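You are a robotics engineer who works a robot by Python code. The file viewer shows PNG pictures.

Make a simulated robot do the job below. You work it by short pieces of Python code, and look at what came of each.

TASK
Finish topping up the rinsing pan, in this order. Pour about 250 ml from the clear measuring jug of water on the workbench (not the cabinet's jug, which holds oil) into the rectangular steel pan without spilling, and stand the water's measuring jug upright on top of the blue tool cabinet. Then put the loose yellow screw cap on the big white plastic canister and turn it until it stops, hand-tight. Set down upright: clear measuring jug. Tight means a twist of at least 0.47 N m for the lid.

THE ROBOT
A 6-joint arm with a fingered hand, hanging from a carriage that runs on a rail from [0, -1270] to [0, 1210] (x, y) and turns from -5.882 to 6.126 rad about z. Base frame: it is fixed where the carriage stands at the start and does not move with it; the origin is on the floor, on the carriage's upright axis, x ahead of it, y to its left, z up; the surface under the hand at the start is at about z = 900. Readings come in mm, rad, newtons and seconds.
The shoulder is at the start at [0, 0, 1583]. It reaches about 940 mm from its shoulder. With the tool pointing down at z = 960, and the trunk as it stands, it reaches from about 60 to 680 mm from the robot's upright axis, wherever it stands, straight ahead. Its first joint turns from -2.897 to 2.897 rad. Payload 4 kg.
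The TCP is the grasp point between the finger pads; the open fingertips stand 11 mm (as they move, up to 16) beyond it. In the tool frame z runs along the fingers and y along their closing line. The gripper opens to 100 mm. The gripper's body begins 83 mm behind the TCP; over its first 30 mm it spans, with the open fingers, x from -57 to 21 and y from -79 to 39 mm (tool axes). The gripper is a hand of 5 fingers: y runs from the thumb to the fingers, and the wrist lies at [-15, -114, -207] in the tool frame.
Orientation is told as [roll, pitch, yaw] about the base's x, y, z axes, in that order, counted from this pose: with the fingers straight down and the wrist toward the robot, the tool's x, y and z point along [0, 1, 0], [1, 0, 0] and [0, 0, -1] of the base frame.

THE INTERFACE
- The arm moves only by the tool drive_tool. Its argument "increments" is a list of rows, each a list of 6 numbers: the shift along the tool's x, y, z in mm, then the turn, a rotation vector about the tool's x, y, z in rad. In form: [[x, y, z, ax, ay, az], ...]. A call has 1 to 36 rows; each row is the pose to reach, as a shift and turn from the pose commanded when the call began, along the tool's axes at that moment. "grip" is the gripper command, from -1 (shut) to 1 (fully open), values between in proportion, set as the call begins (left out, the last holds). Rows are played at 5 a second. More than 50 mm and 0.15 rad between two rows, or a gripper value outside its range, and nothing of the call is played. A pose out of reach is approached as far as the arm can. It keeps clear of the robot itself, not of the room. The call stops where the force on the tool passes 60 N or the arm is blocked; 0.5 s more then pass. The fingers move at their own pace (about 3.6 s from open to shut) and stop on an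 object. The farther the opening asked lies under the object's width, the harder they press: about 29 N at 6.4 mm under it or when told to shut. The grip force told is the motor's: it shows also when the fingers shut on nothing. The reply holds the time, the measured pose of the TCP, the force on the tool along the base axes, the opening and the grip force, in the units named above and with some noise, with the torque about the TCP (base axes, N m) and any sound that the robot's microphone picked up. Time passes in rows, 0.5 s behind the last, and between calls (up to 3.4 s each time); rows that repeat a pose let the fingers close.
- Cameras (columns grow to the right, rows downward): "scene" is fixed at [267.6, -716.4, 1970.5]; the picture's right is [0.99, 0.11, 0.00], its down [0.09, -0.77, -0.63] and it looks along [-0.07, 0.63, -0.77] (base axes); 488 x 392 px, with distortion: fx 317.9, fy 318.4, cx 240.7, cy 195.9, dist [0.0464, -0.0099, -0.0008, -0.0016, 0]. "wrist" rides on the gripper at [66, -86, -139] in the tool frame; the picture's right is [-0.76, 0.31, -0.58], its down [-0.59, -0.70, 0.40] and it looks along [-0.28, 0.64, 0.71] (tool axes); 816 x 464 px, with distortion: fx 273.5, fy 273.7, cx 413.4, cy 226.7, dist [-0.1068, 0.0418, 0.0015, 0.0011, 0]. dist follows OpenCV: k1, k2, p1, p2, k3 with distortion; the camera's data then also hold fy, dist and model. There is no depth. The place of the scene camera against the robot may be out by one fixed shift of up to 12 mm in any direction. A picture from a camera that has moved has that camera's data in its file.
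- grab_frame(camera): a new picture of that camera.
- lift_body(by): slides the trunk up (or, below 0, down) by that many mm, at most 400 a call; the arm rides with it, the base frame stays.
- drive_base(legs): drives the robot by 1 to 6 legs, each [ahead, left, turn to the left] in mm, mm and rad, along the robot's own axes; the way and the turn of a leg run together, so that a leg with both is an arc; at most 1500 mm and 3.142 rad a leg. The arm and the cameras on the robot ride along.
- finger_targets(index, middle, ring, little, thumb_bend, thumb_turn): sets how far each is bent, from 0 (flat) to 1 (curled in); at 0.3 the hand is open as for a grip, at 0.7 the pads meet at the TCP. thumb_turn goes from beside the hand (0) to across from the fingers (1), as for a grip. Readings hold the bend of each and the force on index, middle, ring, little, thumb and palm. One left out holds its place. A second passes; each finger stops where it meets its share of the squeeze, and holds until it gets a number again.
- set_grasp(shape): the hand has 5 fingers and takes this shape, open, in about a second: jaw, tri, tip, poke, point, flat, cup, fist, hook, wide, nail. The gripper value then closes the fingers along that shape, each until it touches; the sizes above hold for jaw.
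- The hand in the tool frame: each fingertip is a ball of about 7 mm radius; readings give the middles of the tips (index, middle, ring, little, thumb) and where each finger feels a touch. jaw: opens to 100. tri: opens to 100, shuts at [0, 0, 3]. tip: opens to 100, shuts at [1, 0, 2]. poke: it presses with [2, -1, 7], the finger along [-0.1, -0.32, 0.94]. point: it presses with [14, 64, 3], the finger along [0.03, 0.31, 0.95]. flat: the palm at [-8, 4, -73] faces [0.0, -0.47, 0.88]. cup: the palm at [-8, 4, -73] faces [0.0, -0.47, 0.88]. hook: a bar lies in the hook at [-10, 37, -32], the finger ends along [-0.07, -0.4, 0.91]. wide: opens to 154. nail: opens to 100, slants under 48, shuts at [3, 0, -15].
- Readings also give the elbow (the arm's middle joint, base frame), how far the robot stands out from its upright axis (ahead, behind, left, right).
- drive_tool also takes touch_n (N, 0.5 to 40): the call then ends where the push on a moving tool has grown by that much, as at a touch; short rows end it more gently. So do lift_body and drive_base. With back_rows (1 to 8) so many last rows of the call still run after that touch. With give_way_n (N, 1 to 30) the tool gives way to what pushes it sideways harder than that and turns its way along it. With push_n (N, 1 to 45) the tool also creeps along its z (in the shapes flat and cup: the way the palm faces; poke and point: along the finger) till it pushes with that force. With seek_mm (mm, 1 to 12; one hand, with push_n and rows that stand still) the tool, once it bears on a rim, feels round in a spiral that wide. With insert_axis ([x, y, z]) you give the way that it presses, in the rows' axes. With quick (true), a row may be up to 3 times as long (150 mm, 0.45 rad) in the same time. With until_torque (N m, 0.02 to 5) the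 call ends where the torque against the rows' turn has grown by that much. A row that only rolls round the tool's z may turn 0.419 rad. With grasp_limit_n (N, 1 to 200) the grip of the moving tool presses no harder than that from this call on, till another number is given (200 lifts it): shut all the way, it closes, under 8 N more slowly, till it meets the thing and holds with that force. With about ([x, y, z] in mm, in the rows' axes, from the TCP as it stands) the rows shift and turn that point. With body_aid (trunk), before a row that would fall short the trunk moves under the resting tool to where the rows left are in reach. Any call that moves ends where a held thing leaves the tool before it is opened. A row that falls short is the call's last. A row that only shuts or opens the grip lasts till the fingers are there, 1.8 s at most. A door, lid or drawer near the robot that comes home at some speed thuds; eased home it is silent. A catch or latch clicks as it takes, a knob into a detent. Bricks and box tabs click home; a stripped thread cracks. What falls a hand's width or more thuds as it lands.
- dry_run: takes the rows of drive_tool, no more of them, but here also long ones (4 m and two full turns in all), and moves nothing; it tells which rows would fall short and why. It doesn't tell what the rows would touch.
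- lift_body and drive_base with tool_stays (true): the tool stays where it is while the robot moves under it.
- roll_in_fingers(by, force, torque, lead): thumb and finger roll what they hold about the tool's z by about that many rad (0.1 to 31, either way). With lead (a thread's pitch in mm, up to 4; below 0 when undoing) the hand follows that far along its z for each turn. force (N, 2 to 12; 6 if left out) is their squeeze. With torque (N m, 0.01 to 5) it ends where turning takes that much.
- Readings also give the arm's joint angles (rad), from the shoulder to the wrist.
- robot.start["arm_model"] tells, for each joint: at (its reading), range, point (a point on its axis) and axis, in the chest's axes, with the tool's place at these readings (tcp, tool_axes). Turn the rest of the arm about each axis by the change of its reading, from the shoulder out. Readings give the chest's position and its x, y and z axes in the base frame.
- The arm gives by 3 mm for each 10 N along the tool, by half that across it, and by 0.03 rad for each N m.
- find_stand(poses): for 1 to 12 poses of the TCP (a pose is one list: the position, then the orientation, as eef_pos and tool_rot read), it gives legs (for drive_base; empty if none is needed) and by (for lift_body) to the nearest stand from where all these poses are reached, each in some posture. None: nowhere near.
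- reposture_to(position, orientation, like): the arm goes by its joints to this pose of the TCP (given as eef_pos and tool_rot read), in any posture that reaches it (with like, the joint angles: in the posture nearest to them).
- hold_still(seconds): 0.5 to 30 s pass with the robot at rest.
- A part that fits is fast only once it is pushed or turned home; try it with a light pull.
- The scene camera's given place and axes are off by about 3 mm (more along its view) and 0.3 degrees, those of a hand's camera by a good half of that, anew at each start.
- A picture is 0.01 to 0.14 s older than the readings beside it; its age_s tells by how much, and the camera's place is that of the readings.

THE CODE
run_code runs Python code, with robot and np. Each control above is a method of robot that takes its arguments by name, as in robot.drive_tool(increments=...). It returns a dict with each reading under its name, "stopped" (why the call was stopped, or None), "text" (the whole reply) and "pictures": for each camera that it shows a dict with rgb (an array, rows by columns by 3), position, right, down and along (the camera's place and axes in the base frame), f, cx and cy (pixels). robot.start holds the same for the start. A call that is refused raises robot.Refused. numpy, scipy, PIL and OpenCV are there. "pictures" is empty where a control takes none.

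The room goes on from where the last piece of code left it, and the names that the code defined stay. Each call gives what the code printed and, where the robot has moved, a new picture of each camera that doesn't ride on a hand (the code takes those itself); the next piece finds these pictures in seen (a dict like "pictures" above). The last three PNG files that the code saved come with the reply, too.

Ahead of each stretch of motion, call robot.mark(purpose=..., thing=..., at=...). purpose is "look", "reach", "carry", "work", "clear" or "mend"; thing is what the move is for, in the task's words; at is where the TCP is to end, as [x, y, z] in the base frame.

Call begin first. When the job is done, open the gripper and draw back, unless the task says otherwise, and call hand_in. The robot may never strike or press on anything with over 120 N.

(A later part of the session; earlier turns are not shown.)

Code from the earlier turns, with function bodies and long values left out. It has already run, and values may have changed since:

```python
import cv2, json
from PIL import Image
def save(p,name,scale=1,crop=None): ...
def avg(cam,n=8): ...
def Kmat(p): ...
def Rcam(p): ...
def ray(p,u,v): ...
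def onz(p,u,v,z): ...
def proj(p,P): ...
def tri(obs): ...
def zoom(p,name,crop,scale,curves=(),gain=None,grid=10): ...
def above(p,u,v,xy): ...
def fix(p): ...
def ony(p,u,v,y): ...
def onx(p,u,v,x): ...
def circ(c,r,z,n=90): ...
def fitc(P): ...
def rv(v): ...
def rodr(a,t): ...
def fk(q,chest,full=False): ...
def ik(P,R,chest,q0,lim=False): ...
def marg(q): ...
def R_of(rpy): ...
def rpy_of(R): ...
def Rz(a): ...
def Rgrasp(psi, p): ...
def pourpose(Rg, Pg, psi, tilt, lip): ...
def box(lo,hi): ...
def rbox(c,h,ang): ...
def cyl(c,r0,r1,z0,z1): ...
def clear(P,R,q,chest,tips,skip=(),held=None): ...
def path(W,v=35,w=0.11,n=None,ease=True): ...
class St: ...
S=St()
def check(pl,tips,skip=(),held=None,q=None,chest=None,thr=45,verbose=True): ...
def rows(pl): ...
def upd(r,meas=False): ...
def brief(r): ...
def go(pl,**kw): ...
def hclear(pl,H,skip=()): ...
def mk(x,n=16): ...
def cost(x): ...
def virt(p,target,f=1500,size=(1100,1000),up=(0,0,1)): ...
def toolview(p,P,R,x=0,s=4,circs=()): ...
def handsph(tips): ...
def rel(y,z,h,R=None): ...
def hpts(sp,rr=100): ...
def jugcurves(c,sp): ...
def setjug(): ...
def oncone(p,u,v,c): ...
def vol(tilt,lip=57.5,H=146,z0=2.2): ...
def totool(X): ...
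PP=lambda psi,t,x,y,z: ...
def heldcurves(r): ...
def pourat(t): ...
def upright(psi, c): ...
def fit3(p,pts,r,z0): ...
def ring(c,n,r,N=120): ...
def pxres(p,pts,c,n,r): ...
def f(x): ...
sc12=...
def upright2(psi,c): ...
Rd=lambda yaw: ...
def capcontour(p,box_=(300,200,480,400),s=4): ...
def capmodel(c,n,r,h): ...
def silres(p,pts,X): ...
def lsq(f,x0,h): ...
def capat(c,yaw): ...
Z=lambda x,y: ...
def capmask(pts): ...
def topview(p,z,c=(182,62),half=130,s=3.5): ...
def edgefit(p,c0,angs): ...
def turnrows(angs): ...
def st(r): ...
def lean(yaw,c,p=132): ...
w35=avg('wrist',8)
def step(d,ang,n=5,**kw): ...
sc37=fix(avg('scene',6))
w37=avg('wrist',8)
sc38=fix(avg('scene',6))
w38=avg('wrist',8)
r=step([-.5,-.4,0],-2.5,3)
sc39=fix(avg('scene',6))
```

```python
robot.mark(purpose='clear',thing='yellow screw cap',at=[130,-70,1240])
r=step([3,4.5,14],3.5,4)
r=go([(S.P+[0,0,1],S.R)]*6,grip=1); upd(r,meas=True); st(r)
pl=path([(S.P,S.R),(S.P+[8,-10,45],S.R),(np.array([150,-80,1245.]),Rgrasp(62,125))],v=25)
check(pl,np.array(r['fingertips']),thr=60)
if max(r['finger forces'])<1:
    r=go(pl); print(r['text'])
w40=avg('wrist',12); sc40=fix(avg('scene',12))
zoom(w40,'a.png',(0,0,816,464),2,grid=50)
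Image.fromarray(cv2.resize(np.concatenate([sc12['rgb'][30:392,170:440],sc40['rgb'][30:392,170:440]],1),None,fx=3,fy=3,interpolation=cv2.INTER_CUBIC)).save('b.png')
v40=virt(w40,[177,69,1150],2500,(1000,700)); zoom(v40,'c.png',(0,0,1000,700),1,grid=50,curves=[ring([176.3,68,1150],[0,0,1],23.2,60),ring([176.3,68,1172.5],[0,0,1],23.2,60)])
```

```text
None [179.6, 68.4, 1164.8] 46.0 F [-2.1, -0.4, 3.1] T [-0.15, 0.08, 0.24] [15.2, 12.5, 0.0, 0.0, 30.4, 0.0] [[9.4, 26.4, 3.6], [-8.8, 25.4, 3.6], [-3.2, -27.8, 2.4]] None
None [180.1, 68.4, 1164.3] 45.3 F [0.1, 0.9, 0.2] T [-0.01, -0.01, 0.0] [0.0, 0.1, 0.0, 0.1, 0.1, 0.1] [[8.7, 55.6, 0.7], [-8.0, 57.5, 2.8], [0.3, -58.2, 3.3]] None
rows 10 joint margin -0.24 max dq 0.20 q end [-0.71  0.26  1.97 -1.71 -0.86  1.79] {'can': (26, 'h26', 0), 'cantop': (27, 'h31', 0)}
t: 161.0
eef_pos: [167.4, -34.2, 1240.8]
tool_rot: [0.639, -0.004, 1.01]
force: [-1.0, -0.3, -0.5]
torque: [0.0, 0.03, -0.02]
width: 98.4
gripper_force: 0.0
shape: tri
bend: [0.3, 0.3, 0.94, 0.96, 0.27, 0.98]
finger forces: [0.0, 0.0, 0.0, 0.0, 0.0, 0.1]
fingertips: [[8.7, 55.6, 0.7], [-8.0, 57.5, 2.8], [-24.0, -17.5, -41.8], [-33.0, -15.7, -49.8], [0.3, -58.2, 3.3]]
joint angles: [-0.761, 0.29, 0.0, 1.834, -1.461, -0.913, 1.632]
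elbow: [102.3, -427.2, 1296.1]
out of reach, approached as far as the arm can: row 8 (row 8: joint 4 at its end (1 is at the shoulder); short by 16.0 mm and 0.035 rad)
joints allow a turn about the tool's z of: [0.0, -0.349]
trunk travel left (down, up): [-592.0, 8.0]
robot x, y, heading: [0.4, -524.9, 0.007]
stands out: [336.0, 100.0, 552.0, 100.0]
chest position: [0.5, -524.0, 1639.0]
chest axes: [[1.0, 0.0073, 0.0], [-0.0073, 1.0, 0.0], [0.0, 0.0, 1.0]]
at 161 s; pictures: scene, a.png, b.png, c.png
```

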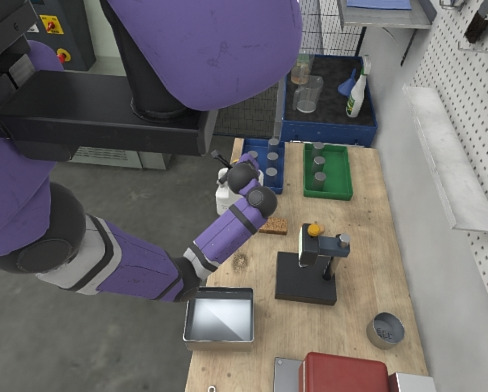

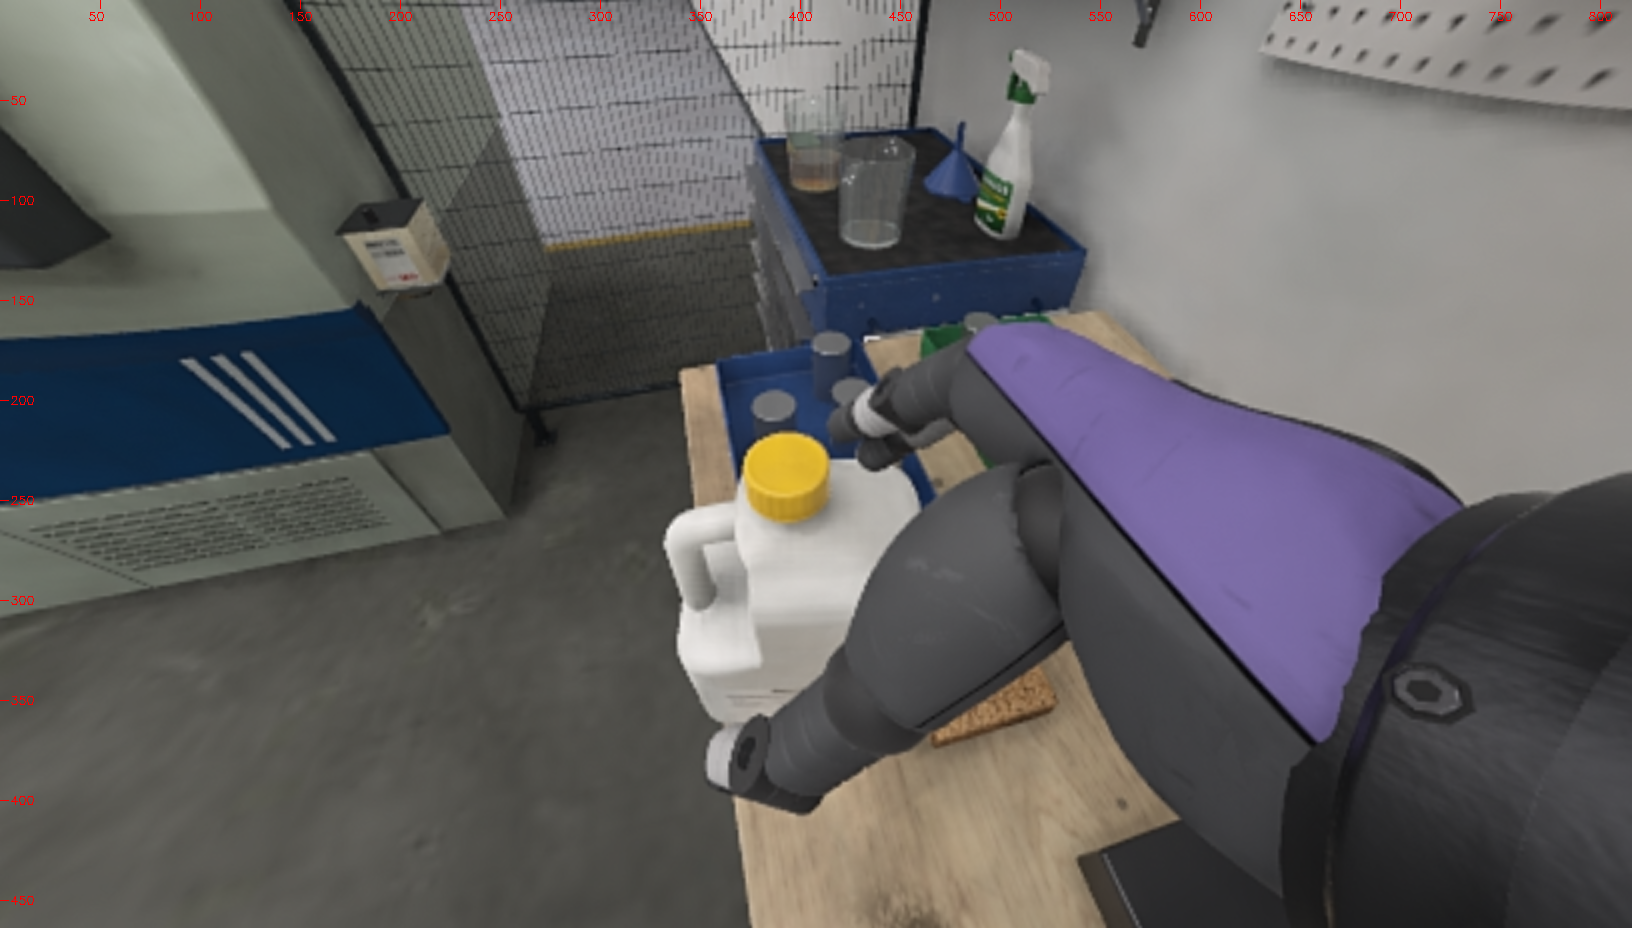

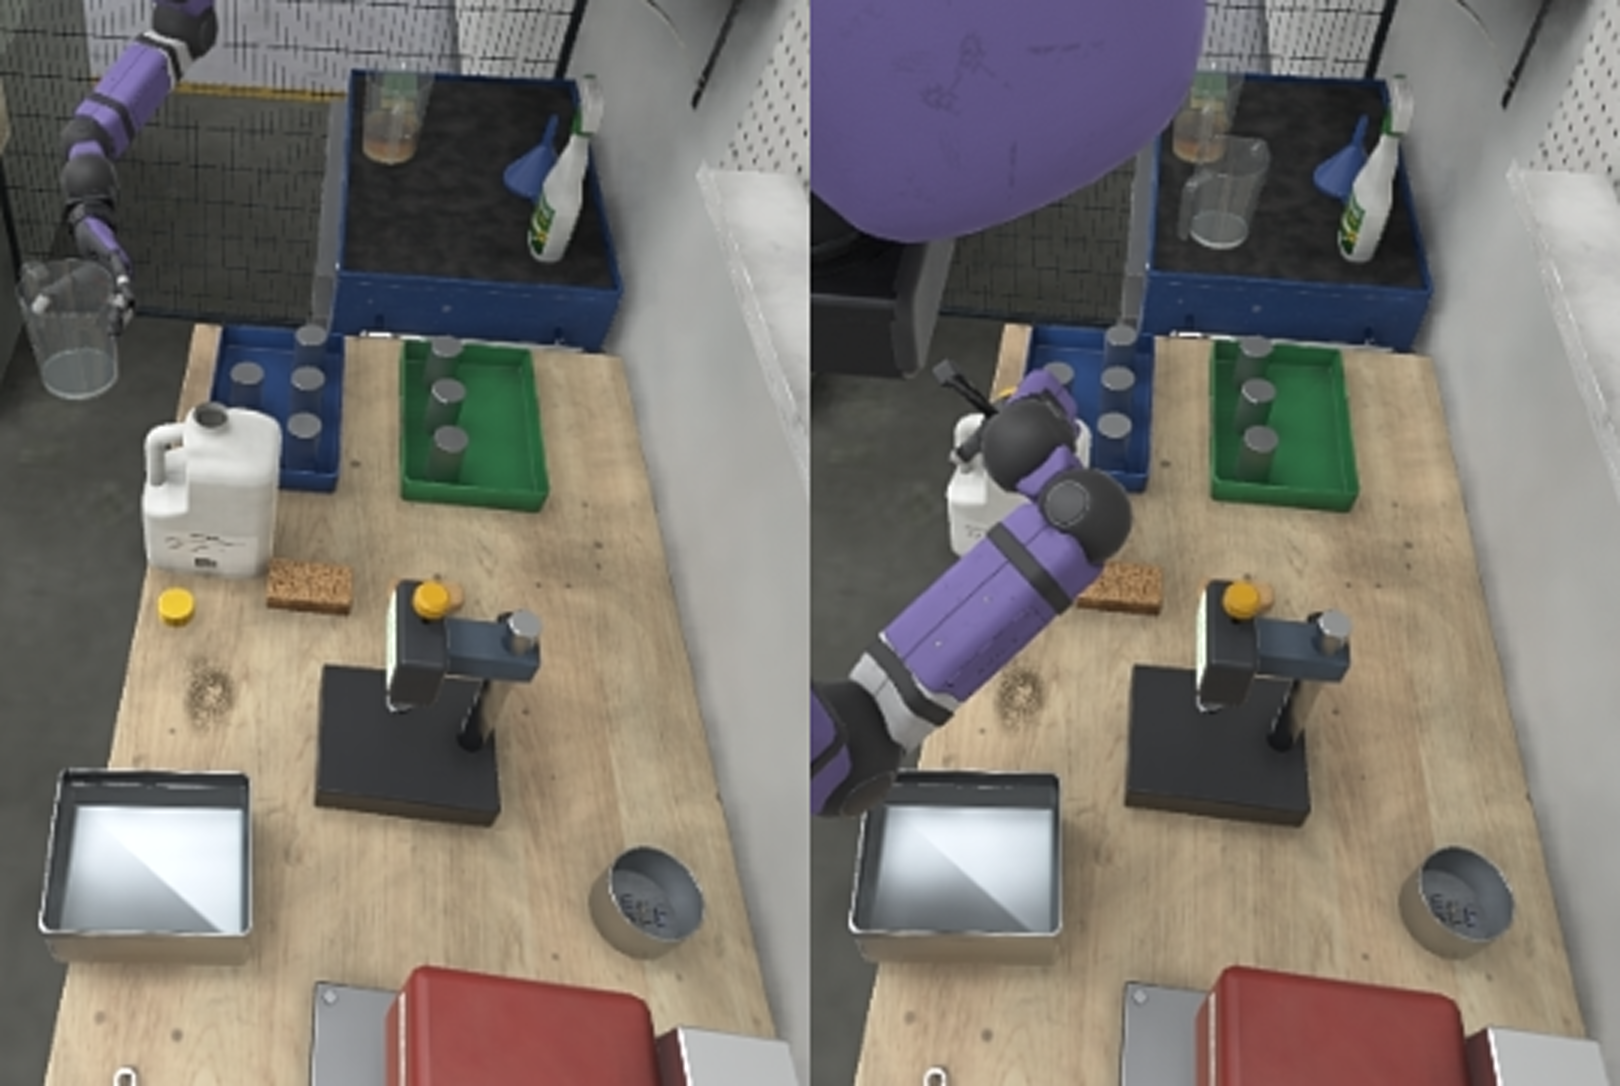

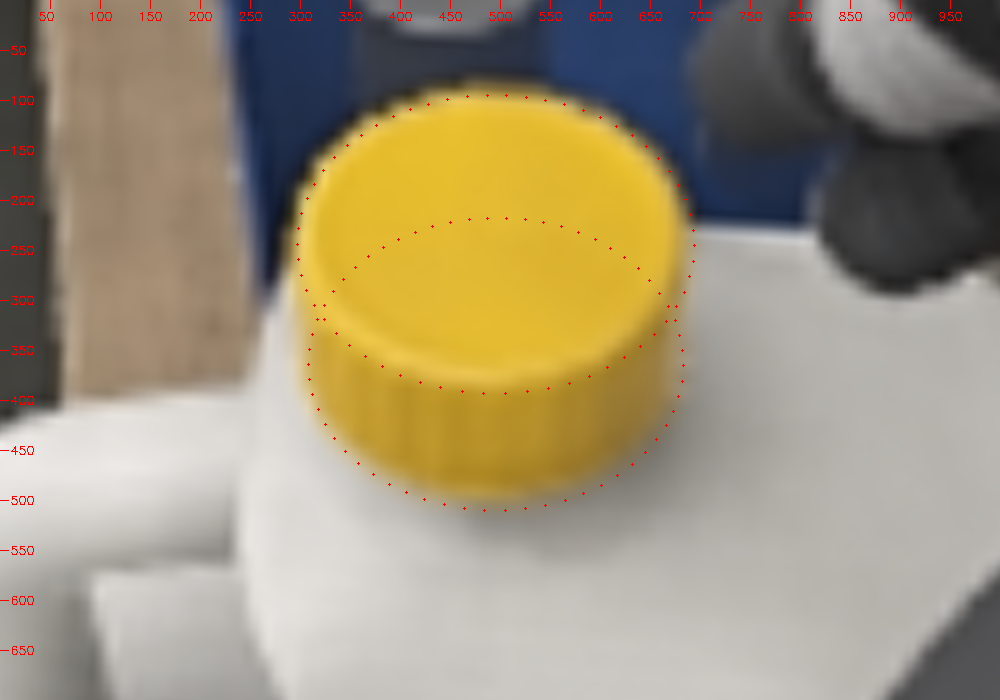

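Request:
hand_in()

```text
Handed in.
```

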